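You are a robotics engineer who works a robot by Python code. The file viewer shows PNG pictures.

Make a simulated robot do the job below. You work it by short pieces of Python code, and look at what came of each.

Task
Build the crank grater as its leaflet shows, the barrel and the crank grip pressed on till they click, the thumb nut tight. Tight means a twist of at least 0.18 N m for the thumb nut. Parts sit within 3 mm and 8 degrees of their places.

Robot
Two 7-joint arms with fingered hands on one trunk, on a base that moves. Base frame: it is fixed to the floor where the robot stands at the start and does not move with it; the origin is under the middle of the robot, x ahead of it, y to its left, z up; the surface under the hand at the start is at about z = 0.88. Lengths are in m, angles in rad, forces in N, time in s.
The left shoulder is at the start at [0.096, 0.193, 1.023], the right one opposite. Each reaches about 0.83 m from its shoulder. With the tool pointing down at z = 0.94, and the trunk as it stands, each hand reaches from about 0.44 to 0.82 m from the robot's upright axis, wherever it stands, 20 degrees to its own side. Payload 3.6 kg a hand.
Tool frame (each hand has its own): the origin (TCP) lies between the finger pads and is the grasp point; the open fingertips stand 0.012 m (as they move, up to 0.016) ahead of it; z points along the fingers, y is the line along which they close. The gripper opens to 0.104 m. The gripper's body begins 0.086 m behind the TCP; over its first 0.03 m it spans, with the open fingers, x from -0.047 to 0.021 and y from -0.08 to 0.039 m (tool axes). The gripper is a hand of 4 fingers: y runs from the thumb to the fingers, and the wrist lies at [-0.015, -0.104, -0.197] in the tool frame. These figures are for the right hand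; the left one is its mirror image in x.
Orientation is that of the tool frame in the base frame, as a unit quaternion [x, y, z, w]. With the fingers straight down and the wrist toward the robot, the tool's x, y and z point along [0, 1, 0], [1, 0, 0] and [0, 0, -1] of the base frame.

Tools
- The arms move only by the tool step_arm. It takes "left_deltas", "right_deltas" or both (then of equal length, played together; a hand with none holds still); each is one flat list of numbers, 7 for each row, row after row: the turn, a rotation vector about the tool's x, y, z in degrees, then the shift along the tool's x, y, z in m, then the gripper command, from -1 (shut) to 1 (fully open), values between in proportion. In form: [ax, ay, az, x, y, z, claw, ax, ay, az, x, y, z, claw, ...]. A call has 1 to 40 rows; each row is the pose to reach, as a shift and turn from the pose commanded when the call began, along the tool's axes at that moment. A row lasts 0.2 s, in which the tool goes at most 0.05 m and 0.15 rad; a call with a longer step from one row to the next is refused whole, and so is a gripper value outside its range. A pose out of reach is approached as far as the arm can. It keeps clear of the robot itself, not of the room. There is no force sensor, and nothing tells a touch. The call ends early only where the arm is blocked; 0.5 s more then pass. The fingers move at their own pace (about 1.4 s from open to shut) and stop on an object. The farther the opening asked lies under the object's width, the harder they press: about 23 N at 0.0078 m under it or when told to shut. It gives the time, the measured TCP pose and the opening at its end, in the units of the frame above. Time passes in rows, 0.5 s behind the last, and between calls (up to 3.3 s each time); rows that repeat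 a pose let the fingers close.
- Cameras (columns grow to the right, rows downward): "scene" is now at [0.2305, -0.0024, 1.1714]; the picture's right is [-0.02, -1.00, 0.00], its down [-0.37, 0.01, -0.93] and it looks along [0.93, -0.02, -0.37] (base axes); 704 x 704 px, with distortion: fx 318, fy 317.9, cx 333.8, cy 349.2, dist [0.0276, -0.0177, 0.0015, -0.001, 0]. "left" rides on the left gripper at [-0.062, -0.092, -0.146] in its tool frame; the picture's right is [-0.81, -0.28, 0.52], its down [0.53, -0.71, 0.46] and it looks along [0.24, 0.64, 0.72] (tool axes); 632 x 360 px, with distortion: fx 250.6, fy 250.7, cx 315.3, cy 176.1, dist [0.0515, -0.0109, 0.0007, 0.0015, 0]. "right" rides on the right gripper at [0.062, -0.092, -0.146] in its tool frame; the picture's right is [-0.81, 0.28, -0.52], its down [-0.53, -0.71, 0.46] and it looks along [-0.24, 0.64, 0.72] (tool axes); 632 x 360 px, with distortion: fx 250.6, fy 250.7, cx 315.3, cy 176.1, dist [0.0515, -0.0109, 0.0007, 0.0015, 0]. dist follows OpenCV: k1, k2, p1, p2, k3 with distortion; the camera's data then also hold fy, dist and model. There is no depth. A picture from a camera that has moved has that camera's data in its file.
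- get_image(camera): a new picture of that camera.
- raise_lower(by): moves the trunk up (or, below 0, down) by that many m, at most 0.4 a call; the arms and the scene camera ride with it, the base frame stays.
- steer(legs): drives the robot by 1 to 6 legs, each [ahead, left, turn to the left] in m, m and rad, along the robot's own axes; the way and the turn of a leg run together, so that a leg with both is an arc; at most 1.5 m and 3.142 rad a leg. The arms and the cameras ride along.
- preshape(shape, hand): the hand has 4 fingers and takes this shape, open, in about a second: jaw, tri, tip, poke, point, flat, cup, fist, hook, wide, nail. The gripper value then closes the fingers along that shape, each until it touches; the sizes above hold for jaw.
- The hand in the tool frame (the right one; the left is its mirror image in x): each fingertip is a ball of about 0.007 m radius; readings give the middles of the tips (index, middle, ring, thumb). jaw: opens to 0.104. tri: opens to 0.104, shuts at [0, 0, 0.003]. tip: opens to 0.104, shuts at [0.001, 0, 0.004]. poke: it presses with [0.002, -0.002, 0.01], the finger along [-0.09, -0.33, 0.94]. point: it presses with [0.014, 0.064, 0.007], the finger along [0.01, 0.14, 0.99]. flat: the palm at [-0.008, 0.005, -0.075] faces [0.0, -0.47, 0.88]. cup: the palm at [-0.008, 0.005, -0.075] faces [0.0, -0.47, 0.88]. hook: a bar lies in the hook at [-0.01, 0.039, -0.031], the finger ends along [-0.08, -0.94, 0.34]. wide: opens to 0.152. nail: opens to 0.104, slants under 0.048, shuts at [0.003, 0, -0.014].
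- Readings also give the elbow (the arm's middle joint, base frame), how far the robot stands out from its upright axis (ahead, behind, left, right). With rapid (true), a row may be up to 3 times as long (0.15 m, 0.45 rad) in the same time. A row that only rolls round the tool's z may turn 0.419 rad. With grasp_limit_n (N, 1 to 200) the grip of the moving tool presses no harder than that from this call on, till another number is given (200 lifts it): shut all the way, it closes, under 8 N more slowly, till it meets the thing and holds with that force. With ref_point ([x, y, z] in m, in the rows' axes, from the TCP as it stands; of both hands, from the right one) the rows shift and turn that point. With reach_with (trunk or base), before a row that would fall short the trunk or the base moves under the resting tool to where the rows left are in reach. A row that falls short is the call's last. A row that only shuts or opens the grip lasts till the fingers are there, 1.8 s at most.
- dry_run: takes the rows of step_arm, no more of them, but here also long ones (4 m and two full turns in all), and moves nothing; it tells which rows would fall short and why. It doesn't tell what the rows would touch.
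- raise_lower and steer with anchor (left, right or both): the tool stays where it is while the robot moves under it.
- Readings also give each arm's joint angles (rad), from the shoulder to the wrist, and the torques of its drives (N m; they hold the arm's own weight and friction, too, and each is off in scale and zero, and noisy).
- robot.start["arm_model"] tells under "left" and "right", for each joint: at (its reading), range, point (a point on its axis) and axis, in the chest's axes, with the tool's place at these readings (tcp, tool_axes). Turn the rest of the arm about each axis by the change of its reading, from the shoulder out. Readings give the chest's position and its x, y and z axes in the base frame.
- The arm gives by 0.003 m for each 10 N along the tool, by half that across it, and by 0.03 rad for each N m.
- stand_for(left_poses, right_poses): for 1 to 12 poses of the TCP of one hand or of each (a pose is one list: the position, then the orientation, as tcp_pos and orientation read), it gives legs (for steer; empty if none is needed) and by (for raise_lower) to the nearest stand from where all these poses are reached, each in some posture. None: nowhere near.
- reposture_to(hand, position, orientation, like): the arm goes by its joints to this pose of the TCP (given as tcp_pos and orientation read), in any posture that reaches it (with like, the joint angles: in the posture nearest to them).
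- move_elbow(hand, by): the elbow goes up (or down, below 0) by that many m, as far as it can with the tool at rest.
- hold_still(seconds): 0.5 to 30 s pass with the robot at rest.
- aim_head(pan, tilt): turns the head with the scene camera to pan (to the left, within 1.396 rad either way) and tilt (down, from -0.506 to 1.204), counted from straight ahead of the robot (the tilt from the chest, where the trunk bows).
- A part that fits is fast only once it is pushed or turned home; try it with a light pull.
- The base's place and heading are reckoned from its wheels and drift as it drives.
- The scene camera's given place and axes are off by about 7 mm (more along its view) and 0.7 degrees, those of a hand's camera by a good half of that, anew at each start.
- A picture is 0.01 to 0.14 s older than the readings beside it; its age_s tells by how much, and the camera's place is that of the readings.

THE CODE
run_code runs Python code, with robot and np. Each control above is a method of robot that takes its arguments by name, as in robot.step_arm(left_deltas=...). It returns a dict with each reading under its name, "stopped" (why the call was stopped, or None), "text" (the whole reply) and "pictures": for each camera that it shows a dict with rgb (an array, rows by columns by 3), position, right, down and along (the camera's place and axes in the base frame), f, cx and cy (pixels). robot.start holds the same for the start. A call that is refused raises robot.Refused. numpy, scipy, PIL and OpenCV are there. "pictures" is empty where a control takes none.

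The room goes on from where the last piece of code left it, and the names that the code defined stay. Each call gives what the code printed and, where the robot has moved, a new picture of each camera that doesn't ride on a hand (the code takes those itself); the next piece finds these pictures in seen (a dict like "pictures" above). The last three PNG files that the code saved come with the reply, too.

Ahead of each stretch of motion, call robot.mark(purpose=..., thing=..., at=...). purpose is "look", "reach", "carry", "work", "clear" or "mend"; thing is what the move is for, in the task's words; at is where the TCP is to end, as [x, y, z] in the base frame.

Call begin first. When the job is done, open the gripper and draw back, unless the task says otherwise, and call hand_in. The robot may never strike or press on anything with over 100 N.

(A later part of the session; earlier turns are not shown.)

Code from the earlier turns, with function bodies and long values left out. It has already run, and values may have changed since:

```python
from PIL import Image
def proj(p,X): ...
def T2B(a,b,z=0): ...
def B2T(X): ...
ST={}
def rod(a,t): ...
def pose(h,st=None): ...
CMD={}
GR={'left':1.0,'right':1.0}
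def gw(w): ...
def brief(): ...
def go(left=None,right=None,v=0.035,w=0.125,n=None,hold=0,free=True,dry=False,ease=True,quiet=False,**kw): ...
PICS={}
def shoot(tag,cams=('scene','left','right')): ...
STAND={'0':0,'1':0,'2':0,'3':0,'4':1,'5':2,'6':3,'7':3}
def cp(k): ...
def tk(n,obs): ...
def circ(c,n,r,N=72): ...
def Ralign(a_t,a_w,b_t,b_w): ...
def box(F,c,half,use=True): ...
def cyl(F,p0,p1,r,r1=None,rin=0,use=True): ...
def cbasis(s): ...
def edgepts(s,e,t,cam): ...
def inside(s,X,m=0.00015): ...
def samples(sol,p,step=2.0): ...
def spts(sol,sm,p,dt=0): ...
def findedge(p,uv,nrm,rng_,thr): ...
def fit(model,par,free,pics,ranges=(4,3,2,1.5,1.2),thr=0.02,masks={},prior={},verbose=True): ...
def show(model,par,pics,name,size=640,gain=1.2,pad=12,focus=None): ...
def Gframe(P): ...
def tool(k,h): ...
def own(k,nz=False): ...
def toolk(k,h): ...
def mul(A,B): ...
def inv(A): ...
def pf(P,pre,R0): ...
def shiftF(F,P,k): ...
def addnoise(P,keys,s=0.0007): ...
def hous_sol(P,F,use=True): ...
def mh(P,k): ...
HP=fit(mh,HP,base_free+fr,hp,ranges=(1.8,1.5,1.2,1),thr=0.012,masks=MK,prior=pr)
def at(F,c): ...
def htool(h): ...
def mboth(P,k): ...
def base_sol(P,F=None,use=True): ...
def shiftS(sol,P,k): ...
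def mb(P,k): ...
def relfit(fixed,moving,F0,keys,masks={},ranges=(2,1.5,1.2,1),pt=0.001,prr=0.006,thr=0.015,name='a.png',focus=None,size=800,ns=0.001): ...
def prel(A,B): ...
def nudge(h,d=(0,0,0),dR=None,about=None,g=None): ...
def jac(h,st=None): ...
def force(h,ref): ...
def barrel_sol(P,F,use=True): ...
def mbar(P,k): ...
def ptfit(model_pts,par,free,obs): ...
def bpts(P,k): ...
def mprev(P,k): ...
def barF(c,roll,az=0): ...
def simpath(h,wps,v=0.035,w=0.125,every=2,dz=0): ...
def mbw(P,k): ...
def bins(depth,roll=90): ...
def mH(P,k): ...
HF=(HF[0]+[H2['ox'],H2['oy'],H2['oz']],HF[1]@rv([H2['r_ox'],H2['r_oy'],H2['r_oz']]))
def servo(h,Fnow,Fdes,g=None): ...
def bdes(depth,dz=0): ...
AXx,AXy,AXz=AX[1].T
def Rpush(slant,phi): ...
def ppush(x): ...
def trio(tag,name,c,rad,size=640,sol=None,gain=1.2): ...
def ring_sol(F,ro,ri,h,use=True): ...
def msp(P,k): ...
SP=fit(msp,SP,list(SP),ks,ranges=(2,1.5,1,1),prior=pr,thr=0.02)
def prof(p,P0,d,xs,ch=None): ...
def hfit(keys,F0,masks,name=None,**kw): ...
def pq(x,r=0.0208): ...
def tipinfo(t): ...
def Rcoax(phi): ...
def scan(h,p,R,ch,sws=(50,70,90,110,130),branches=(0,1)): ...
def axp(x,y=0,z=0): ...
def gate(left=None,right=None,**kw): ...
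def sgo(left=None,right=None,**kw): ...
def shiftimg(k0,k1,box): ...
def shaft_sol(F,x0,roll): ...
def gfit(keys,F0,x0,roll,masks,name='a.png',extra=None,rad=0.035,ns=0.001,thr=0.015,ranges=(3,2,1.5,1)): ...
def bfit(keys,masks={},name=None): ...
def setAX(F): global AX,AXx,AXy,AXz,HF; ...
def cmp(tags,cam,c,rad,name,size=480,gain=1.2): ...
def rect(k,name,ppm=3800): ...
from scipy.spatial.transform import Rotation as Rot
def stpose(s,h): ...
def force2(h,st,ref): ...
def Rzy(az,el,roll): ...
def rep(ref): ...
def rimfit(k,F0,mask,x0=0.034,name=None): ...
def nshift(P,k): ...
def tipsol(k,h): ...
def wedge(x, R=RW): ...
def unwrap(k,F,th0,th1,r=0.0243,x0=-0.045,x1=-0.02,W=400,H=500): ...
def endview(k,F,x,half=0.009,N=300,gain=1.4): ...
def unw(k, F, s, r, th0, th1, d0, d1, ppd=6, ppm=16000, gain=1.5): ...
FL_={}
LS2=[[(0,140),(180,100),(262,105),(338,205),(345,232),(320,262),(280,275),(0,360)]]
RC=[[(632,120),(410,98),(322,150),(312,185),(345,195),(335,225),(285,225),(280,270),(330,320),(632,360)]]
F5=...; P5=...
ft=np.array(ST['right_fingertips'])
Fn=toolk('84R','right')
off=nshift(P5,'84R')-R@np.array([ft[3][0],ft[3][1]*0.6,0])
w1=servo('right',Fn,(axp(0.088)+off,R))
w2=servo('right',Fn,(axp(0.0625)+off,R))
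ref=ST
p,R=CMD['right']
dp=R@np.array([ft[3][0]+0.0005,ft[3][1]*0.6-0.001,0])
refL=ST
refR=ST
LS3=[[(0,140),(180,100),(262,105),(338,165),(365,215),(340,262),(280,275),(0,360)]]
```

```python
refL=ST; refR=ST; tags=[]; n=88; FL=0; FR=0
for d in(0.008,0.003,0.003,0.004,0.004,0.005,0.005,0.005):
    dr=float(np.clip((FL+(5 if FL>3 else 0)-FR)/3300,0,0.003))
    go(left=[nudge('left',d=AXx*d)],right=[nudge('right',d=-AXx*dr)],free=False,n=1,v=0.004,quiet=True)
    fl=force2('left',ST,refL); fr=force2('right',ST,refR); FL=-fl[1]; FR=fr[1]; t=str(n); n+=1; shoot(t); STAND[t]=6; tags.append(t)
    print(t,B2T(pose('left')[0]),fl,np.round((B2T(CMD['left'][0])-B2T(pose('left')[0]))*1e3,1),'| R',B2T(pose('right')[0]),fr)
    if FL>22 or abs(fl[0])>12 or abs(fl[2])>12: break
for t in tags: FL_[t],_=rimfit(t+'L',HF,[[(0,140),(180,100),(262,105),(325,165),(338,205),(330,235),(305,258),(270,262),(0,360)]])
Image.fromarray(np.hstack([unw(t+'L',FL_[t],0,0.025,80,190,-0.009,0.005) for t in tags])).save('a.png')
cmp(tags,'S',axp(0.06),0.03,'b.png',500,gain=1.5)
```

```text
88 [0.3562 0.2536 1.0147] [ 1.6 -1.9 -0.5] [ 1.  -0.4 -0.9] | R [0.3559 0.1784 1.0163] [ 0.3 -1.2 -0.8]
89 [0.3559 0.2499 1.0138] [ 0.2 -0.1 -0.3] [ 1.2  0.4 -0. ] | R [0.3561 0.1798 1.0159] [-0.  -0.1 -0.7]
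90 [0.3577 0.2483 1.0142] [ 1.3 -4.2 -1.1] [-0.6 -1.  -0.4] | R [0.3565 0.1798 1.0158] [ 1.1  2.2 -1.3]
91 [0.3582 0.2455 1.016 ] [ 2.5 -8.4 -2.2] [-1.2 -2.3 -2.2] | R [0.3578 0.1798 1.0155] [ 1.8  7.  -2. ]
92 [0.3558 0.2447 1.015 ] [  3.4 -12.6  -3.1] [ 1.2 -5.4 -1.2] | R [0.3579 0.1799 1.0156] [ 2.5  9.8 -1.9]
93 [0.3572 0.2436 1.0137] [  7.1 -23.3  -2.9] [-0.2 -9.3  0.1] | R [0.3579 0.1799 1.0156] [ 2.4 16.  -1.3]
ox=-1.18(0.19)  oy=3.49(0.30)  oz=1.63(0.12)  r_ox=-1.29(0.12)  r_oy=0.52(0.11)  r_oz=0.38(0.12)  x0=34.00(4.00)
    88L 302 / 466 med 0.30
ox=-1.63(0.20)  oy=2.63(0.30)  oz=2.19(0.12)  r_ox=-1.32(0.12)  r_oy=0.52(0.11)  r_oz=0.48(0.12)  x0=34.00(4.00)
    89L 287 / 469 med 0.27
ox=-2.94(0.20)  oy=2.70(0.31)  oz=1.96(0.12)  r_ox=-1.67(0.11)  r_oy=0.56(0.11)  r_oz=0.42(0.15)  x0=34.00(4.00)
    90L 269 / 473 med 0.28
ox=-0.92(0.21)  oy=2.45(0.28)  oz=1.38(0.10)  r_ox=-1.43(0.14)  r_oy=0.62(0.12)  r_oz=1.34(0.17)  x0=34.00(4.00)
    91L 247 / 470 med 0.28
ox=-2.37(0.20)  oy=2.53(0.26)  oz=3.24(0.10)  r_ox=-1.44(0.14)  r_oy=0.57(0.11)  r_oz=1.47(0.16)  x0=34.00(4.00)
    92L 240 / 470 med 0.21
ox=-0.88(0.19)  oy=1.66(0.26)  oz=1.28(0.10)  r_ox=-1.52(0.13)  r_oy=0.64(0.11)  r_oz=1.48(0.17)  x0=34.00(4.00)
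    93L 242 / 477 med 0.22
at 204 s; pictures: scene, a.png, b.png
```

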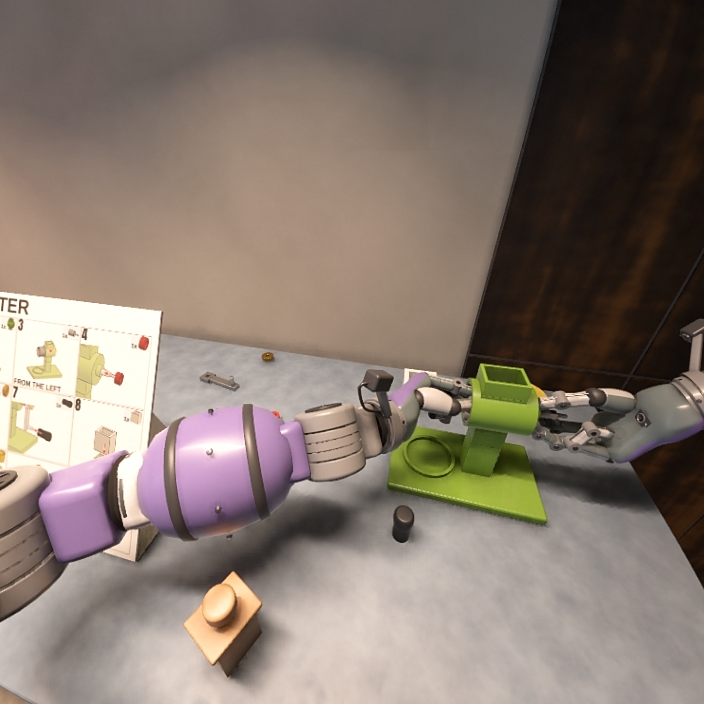

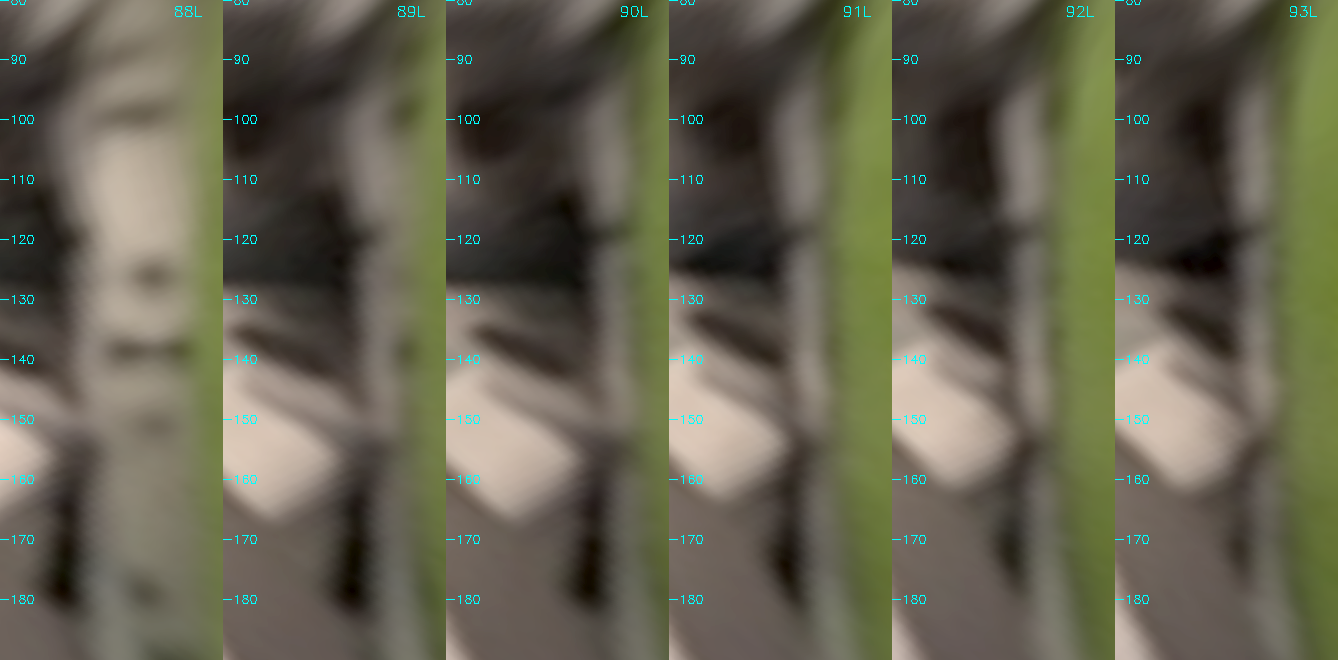

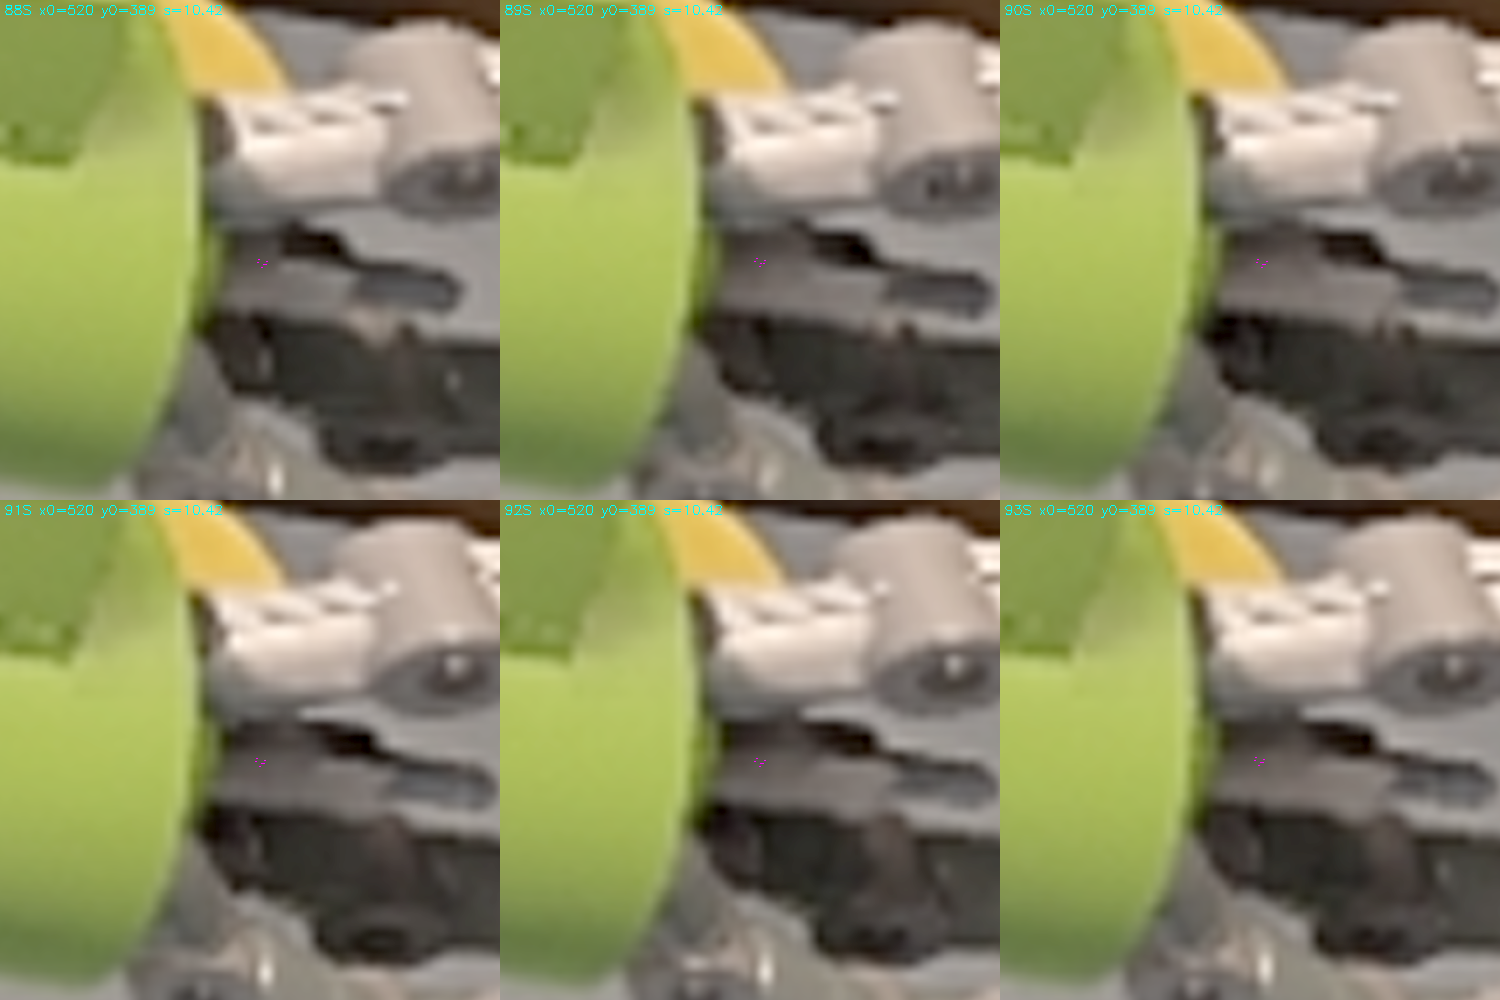

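```python
go(left=[nudge('left',d=AXx*0.005)],right=[nudge('right',d=-AXx*0.003)],free=False,n=1,v=0.005,quiet=True)
shoot('94'); STAND['94']=6; print(B2T(pose('left')[0]),force2('left',ST,refL),B2T(pose('right')[0]),force2('right',ST,refR))
dl=(CMD['left'][0]-pose('left')[0])@AXx; dr=(CMD['right'][0]-pose('right')[0])@AXx+0.002; print(dl,dr)
go(left=[nudge('left',d=-AXx*(dl+0.001)),nudge('left',d=-AXx*(dl+0.016))],right=[(*nudge('right',d=-AXx*dr)[:2],-1,0.003),(*nudge('right',d=-AXx*dr*1.01)[:2],-1,0.00004)],free=False,v=0.006,quiet=True)
shoot('95'); STAND['95']=6; print(B2T(pose('left')[0]),force2('left',ST,refL),B2T(pose('right')[0]),force2('right',ST,refR))
robot.mark(purpose='work',thing='barrel (light check of the click)',at=[float(x) for x in axp(0.068)])
p,R=CMD['right']; GR['right']=gw(0.034)
go(right=[(p+AXx*0.001,R,gw(0.034),0.0007),(p+AXx*0.012,R,gw(0.032),0.006),(p+AXx*0.0185-AXy*0.001,R,gw(0.02),0.004)],free=False,quiet=True,grasp_limit_n=6)
go(right=[nudge('right',g=-1)],free=False,grasp_limit_n=6,quiet=True); print(ST['right_fingertips'],B2T(pose('right')[0]))
shoot('96'); STAND['96']=6; ref=ST
go(right=[nudge('right',d=-AXx*0.0025)],free=False,n=2,quiet=True); print(ST['right_fingertips'],B2T(pose('right')[0]),force2('right',ST,ref))
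shoot('97'); STAND['97']=6
cmp(['95','96','97'],'L',axp(-0.035),0.036,'a.png',640,gain=1.5)
cmp(['95','96','97'],'S',axp(0.01),0.075,'b.png',640)
```

```text
[0.359  0.2426 1.0152] [  7.8 -30.5  -3.3] [0.3582 0.18   1.0156] [ 4.8 24.5 -2.1]
0.013347861171573184 -0.008412578603685062
[0.3564 0.2582 1.0156] [-0.9  0.4 -1.1] [0.3577 0.1801 1.0158] [ 0.5  3.3 -1.6]
[[0.0083, 0.0096, 0.004], [-0.0083, 0.0032, 0.0016], [-0.0247, -0.0075, -0.059], [-0.0012, -0.0085, 0.003]] [0.3558 0.1625 1.0175]
[[0.0083, 0.0096, 0.004], [-0.0083, 0.0032, 0.0016], [-0.025, -0.006, -0.0641], [-0.0012, -0.0085, 0.003]] [0.3545 0.1641 1.0164] [-0.   1.7 -0.3]
at 212 s; pictures: scene, a.png, b.png
```

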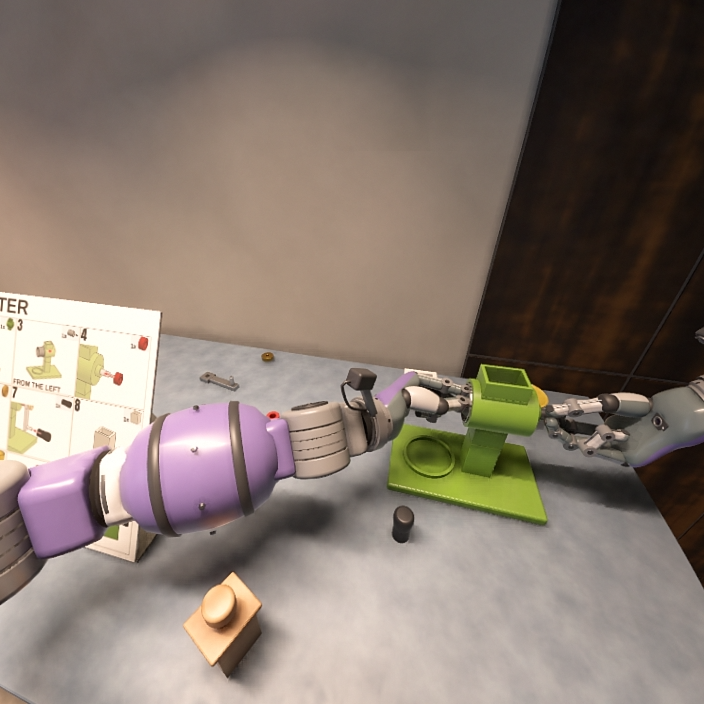

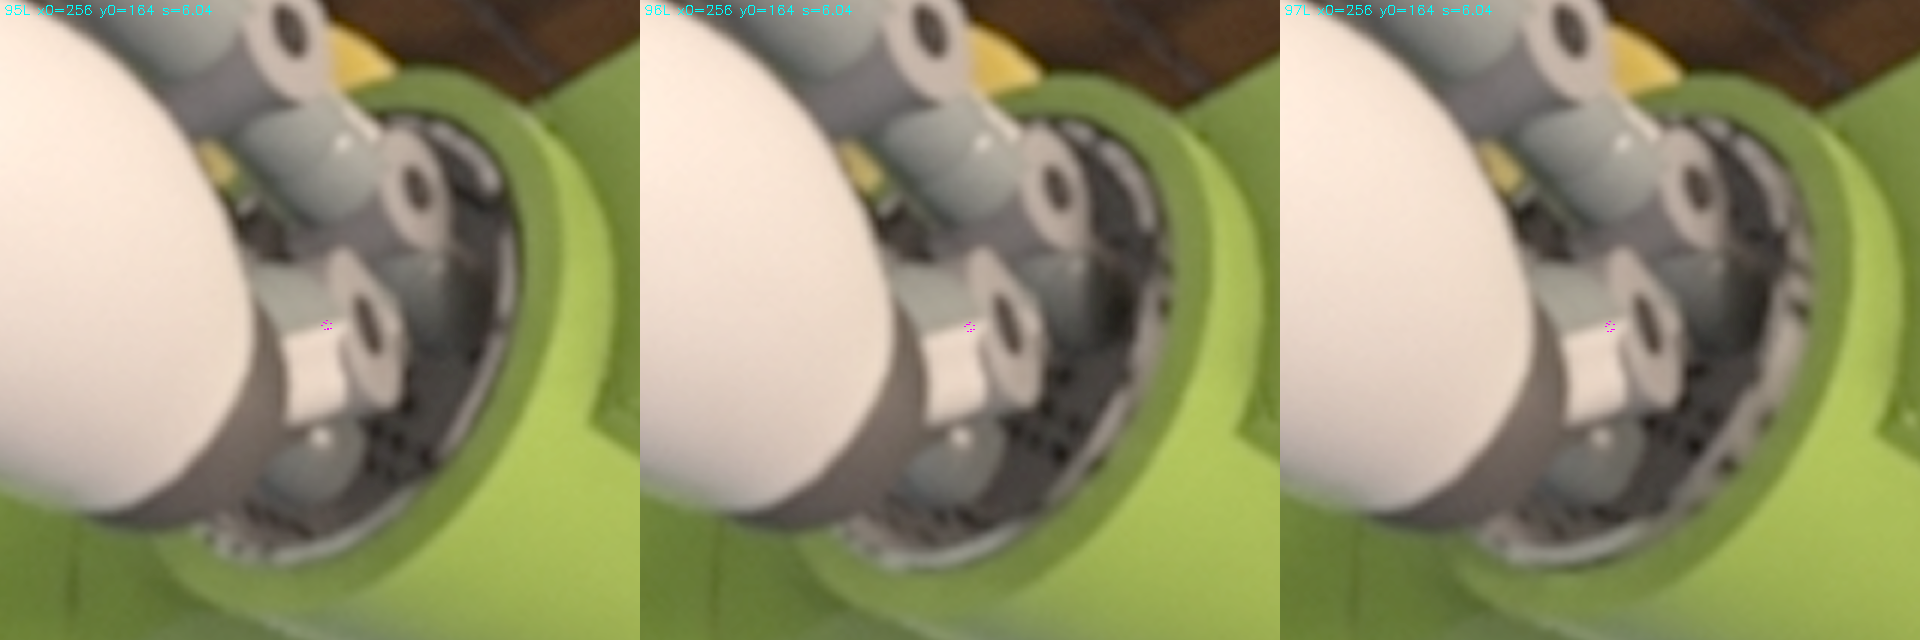

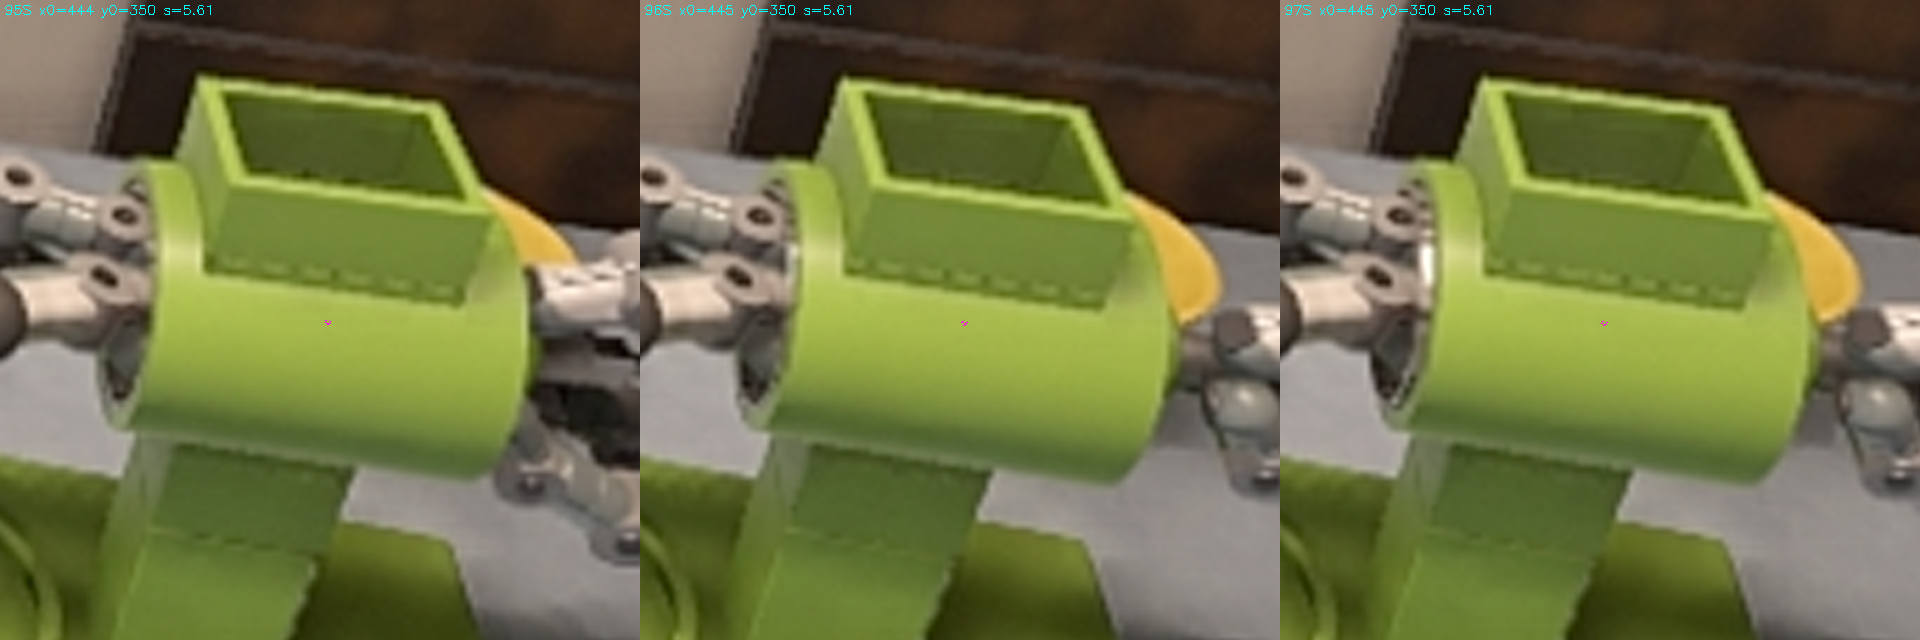

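```python
print({k:round(float(v),4) for k,v in SP.items() if not k.startswith('n_')} if isinstance(SP,dict) else SP)
c=T2B(0.3877,0.5732,0.886); L=[]
for k in PICS:
    if STAND.get(k[:-1],0)<4: continue
    p=cp(k); d=c-p['position']; z=d@p['along']
    if z<0.05: continue
    uv=proj(p,c)[0]; Hh,Ww=p['rgb'].shape[:2]
    if not(10<uv[0]<Ww-10 and 10<uv[1]<Hh-10): continue
    u,v=int(uv[0]),int(uv[1]); w=p['rgb'][v-9:v+10,u-9:u+10].astype(int); red=((w[...,0]>1.7*w[...,1])&(w[...,0]>70)).sum()
    if red>20: L.append((int(red),k,round(np.degrees(np.arcsin(-d[2]/np.linalg.norm(d)))),round(float(np.linalg.norm(d)),2)))
L.sort(reverse=True); print(L[:40])
```

```text
{'a': 0.3877, 'b': 0.5732, 'z': 0.8804, 'ro': 0.0118, 'ri': 0.0057, 'h': 0.0107}
[(280, '22L', 62, 0.48), (280, '19L', 62, 0.48), (278, '24L', 62, 0.48), (278, '18L', 62, 0.48), (278, '17L', 62, 0.48), (274, '21L', 62, 0.48), (270, '23L', 62, 0.48), (269, '20L', 62, 0.48), (220, '48S', 42, 0.63), (218, '47S', 42, 0.63), (216, '42S', 42, 0.63), (216, '37S', 41, 0.63), (216, '36S', 41, 0.63), (215, '46S', 41, 0.63), (215, '40S', 41, 0.63), (214, '31S', 41, 0.63), (213, '39S', 41, 0.63), (213, '38S', 41, 0.63), (212, '23S', 41, 0.63), (211, '41S', 41, 0.63), (210, '21S', 41, 0.63), (210, '20S', 41, 0.63), (209, '45S', 42, 0.63), (209, '18S', 41, 0.63), (208, '19S', 41, 0.63), (208, '17S', 41, 0.63), (207, '24S', 41, 0.63), (206, '22S', 41, 0.63), (200, '44S', 42, 0.63), (198, '50S', 41, 0.63), (196, '49S', 41, 0.63), (195, '52S', 41, 0.63), (195, '51S', 41, 0.63), (194, '32S', 42, 0.63), (193, '57S', 41, 0.63), (193, '55S', 41, 0.63), (193, '54S', 41, 0.63), (193, '53S', 41, 0.63), (192, '56S', 41, 0.63), (191, '43S', 42, 0.63)]
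at 212 s; pictures: none, as the robot has not moved
```

```python
keys=['17L','24S','85R','87R','82R','68R']
ps={k:cp(k) for k in keys}
P=dict(a=0.3877,b=0.5732,ro=0.0118,ri=0.0062,h=0.0115); P,fr,pr=addnoise(P,keys,0.002)
m=lambda P,k:shiftS(ring_sol((T2B(P['a'],P['b'],0.8804),np.eye(3)),P['ro'],P['ri'],P['h']),P,k)
ok=[k for k in keys if samples(m(P,k),ps[k])]; print(ok)
P=fit(m,P,list(P),ps,ranges=(3,2,1.5,1),prior=pr)
show(m,P,ps,'a.png',size=500,pad=6); SP2=P
show(lambda P,k:hous_sol(HP,HF)+shaft_sol(HF,0.035,0),{}, {k:own(k) for k in['69S','90S','93S']},'b.png',focus=(axp(0.06),0.04),gain=1.5)
```

```text
['17L', '24S', '85R', '87R', '82R', '68R']
a=386.65(0.93)  b=573.60(1.34)  ro=11.87(0.11)  ri=5.86(0.16)  h=10.38(0.35)  n_17Lx=0.78(1.02)  n_17Ly=-0.13(1.37)  n_17Lz=0.29(1.79)  n_24Sx=1.09(1.30)  n_24Sy=-0.11(1.47)  n_24Sz=1.08(1.43)  n_85Rx=-0.11(1.15)  n_85Ry=0.25(1.82)  n_85Rz=0.30(0.99)  n_87Rx=-1.17(1.17)  n_87Ry=-0.18(1.81)  n_87Rz=-0.05(1.01)  n_82Rx=-0.80(1.14)  n_82Ry=0.29(1.82)  n_82Rz=0.88(1.03)  n_68Rx=0.15(1.56)  n_68Ry=-0.11(1.87)  n_68Rz=-0.36(1.31)
    17L 81 / 81 med 0.10    24S 47 / 47 med 0.13    85R 25 / 25 med 0.31    87R 26 / 26 med 0.34    82R 25 / 25 med 0.34    68R 12 / 22 med 0.66
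at 212 s; pictures: a.png, b.png
```

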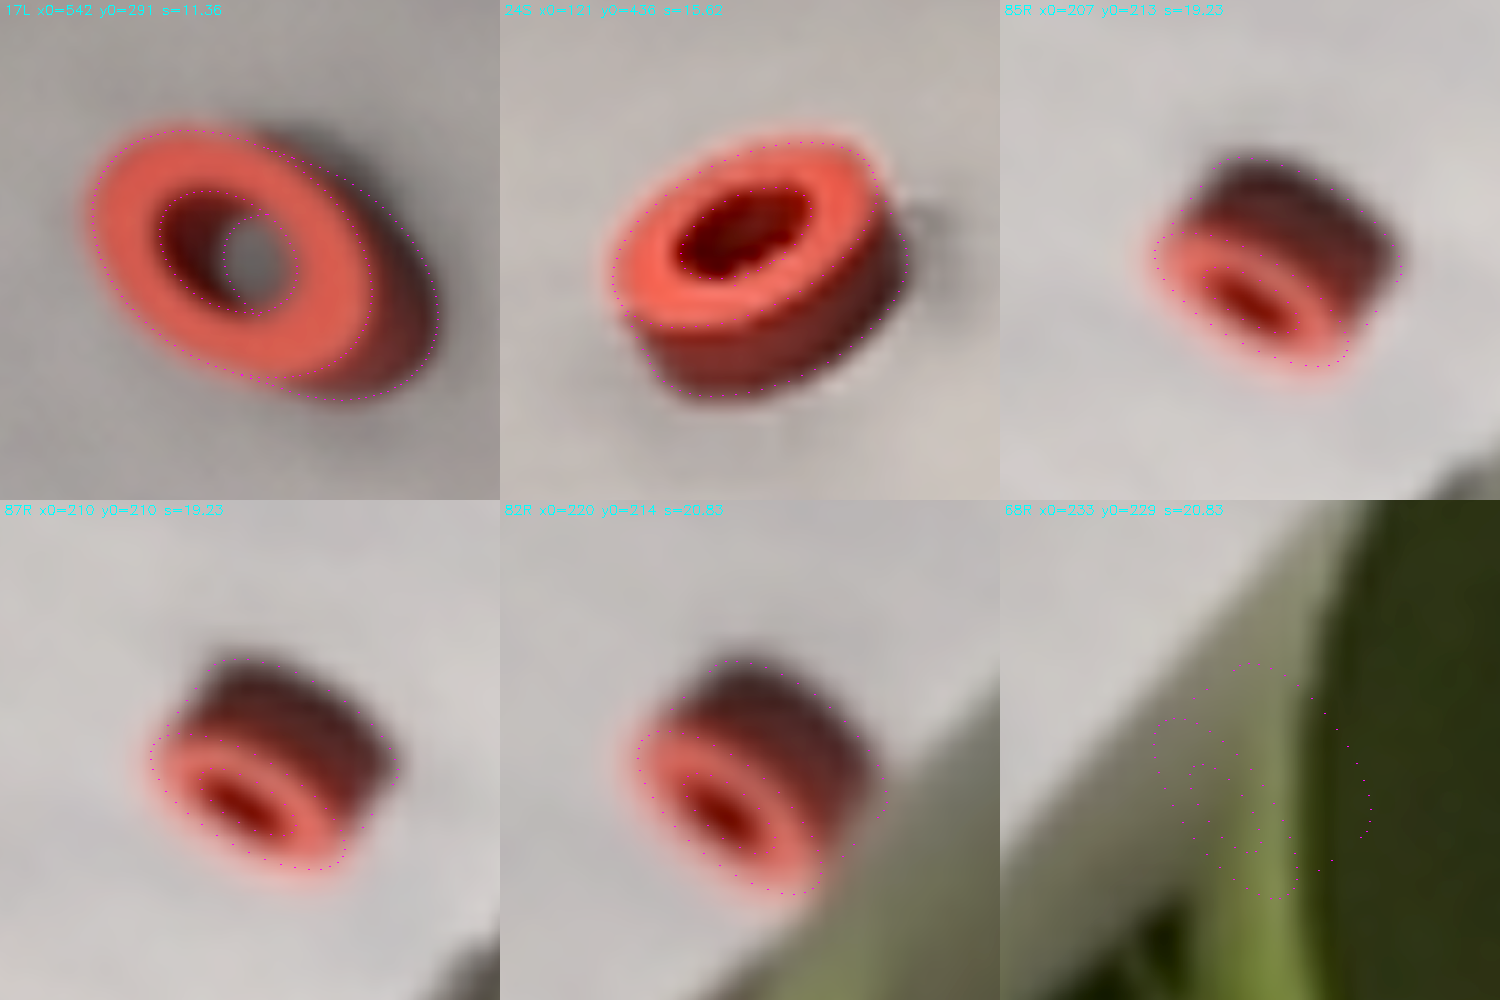

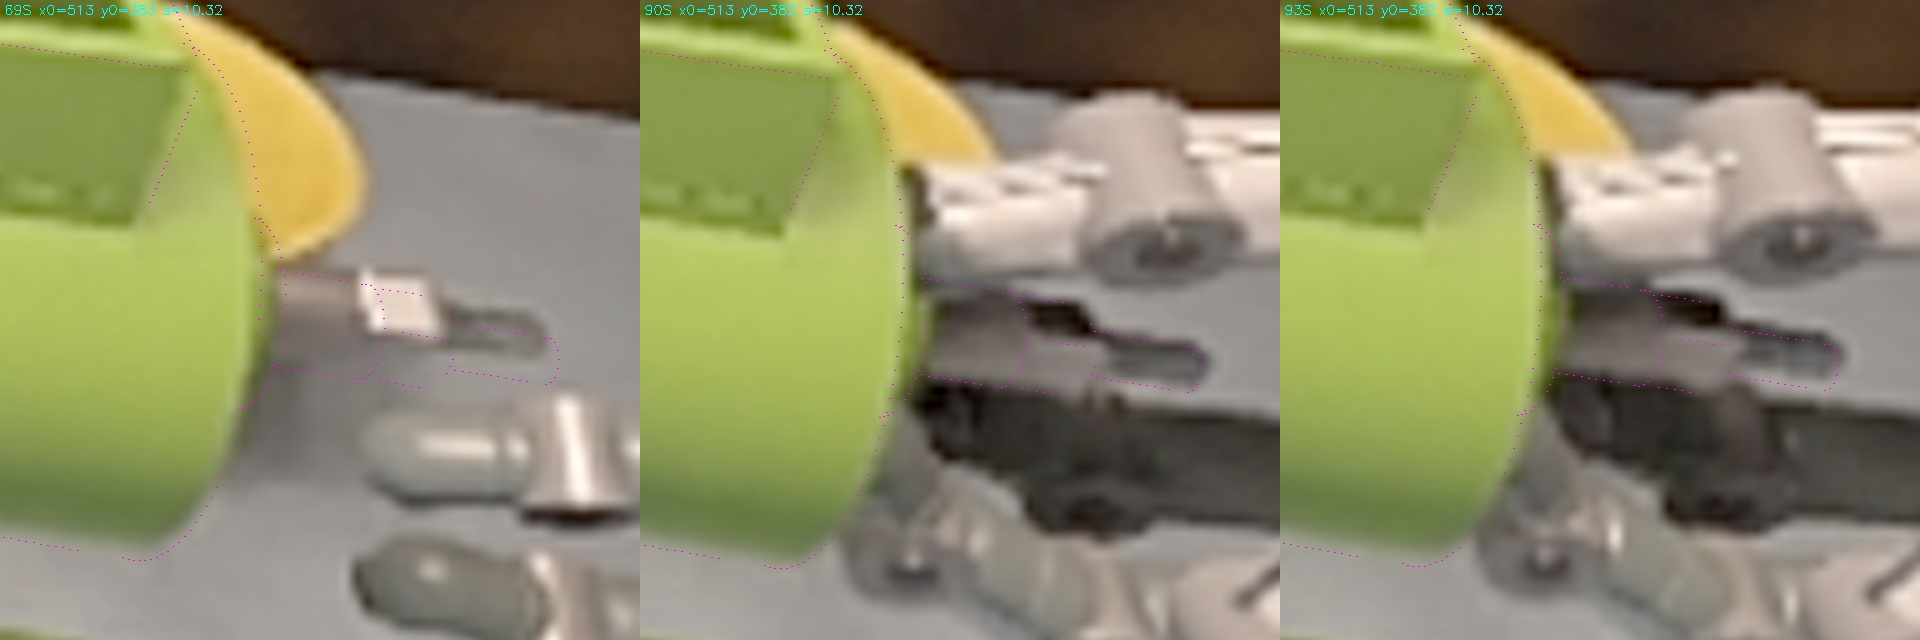

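```python
HF0=(T2B(0.3566,0.2322,0.9589),np.array([[0.211,0.978,0.005],[-0.978,0.211,-0.007],[-0.008,-0.003,1.]])); HF0=(HF0[0],Rot.from_matrix(HF0[1]).as_matrix())
ims=[unw(k,HF0,s,0.0256,60,200,-0.006,0.036,ppd=5,ppm=7000,gain=1.0) for k,s in[('35S',0.036),('36S',0.035),('37S',0.022),('38S',0.012),('39S',0.012)]]+[unw('85S',HF,0.032,0.0256,60,200,-0.006,0.036,ppd=5,ppm=7000,gain=1.0)]
Image.fromarray(np.hstack(ims)).save('a.png')
cmp([str(t) for t in range(31,43)],'L',axp(-0.05),0.06,'b.png',500)
```

```text
at 212 s; pictures: a.png, b.png
```

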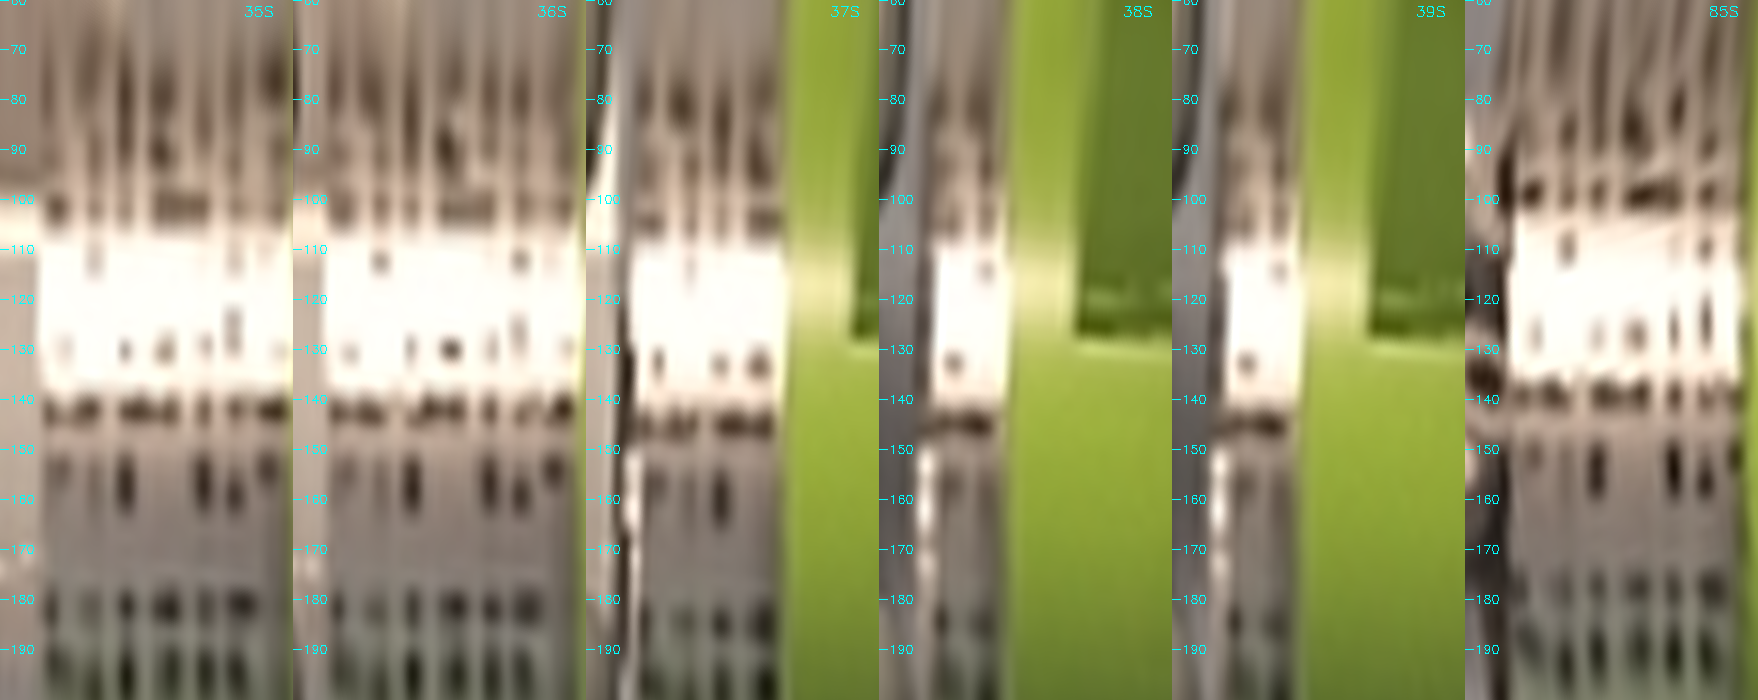

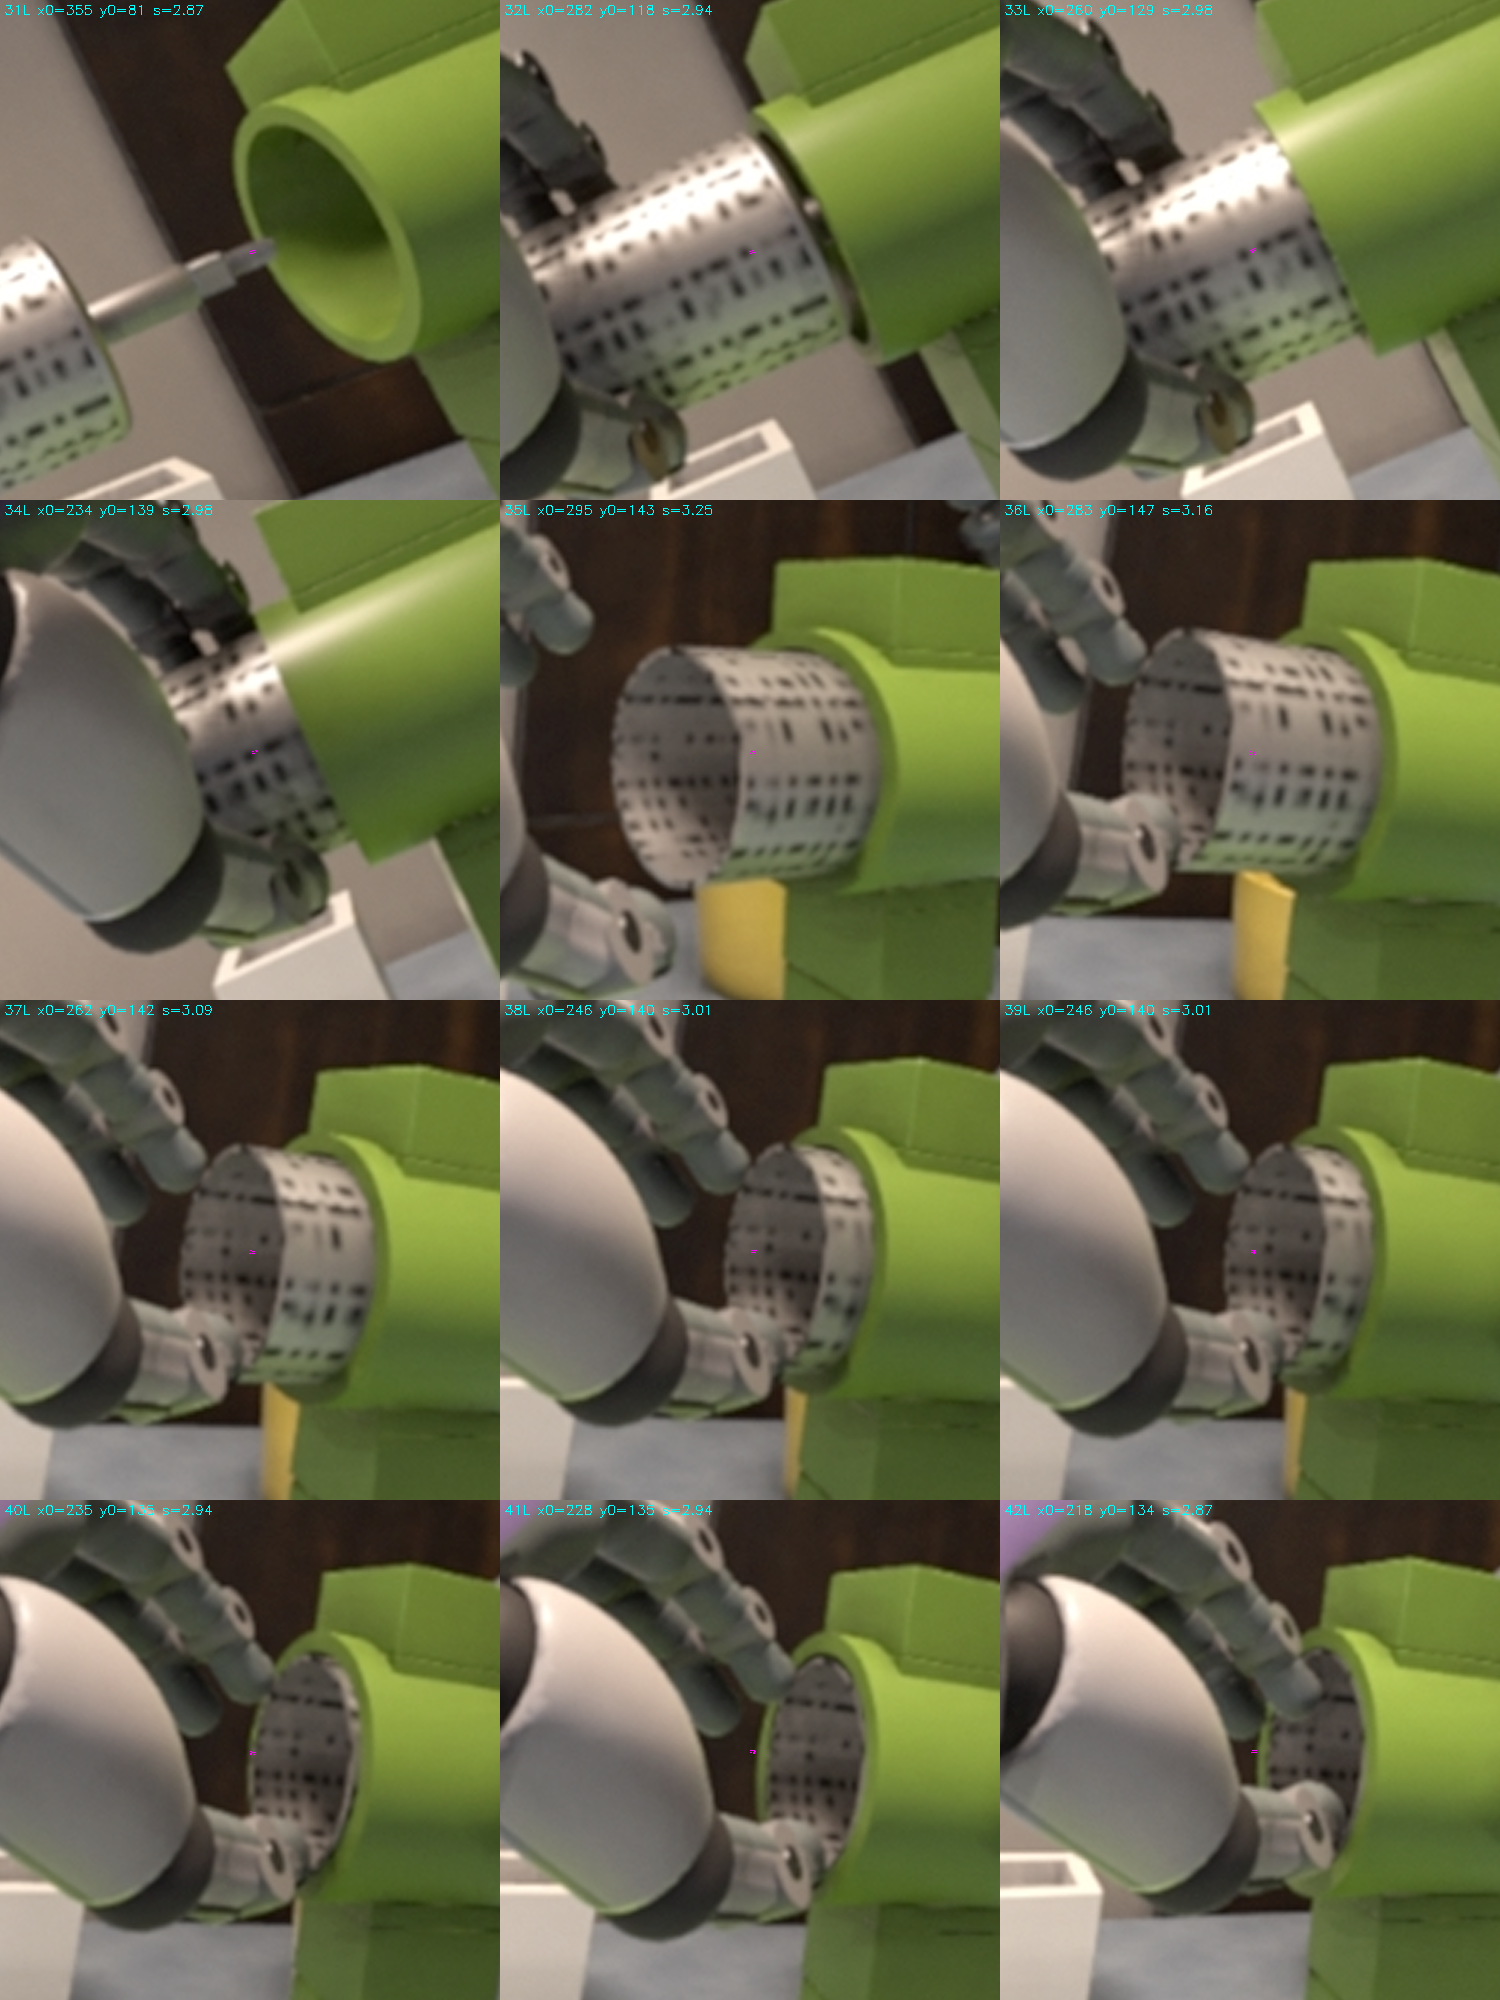

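```python
for az,el,roll in[(-83,-7,-8),(-86,-15,-5),(-84,-22,0),(-88,-25,0)]:
    R=Rzy(az,el,roll); print(az,el,roll)
    simpath('left',[(axp(-0.06),R,1,0.01),(axp(-0.118),R,1,0.02)],every=3)
```

```text
-83 -7 -8
0 [0.356 0.264 1.016] [ 1.67  0.34 -1.49  1.7   0.31 -0.28  2.52] 0.000 0.000 elb [0.053 0.676 1.051] wr [0.228 0.445 1.039] leaf 0.101 0.198
3 [0.356 0.292 1.018] [ 1.71  0.41 -1.52  1.73  0.34 -0.23  2.52] 0.000 0.000 elb [0.044 0.696 1.063] wr [0.228 0.473 1.041] leaf 0.094 0.170
6 [0.357 0.343 1.018] [ 1.78  0.53 -1.59  1.73  0.39 -0.1   2.53] 0.000 0.000 elb [0.025 0.726 1.083] wr [0.228 0.524 1.041] leaf 0.075 0.119
7 [0.357 0.349 1.018] [ 1.78  0.54 -1.6   1.73  0.39 -0.09  2.53] 0.000 0.000 elb [0.023 0.73  1.086] wr [0.228 0.531 1.041] leaf 0.072 0.113
-86 -15 -5
0 [0.356 0.264 1.016] [ 1.7   0.34 -1.52  1.7   0.32 -0.27  2.52] 0.000 0.000 elb [0.056 0.677 1.059] wr [0.229 0.446 1.042] leaf 0.102 0.197
3 [0.356 0.292 1.018] [ 1.9   0.4  -1.69  1.71  0.42 -0.19  2.49] 0.000 0.000 elb [0.059 0.698 1.113] wr [0.238 0.476 1.063] leaf 0.099 0.167
6 [0.357 0.343 1.018] [ 1.97  0.51 -1.77  1.71  0.45 -0.06  2.49] 0.000 0.000 elb [0.039 0.725 1.131] wr [0.238 0.527 1.063] leaf 0.078 0.116
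7 [0.357 0.349 1.018] [ 1.98  0.52 -1.78  1.71  0.45 -0.04  2.49] 0.000 0.000 elb [0.036 0.728 1.134] wr [0.238 0.533 1.063] leaf 0.074 0.110
-84 -22 0
0 [0.356 0.264 1.016] [ 1.71  0.34 -1.52  1.71  0.32 -0.29  2.51] 0.000 0.000 elb [0.057 0.677 1.061] wr [0.229 0.445 1.045] leaf 0.103 0.198
3 [0.356 0.292 1.018] [ 1.96  0.39 -1.72  1.74  0.41 -0.28  2.43] 0.000 0.000 elb [0.063 0.697 1.13 ] wr [0.233 0.468 1.078] leaf 0.108 0.175
6 [0.357 0.343 1.018] [ 2.02  0.5  -1.79  1.75  0.44 -0.15  2.41] 0.000 0.000 elb [0.041 0.725 1.145] wr [0.233 0.519 1.078] leaf 0.088 0.124
7 [0.357 0.349 1.018] [ 2.03  0.52 -1.8   1.75  0.44 -0.14  2.41] 0.000 0.000 elb [0.038 0.728 1.148] wr [0.233 0.526 1.078] leaf 0.085 0.117
-88 -25 0
0 [0.356 0.264 1.016] [ 1.73  0.34 -1.54  1.7   0.33 -0.27  2.51] 0.000 0.000 elb [0.059 0.678 1.067] wr [0.231 0.446 1.046] leaf 0.102 0.197
3 [0.356 0.292 1.018] [ 2.1   0.36 -1.85  1.69  0.47 -0.16  2.44] 0.000 0.000 elb [0.07  0.69  1.165] wr [0.245 0.473 1.087] leaf 0.110 0.170
6 [0.357 0.343 1.018] [ 2.15  0.46 -1.93  1.7   0.48 -0.04  2.44] 0.000 0.000 elb [0.049 0.716 1.179] wr [0.246 0.524 1.087] leaf 0.087 0.119
7 [0.357 0.349 1.018] [ 2.16  0.47 -1.94  1.7   0.48 -0.02  2.44] 0.000 0.000 elb [0.047 0.719 1.181] wr [0.246 0.531 1.087] leaf 0.083 0.112
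at 212 s; pictures: none, as the robot has not moved
```

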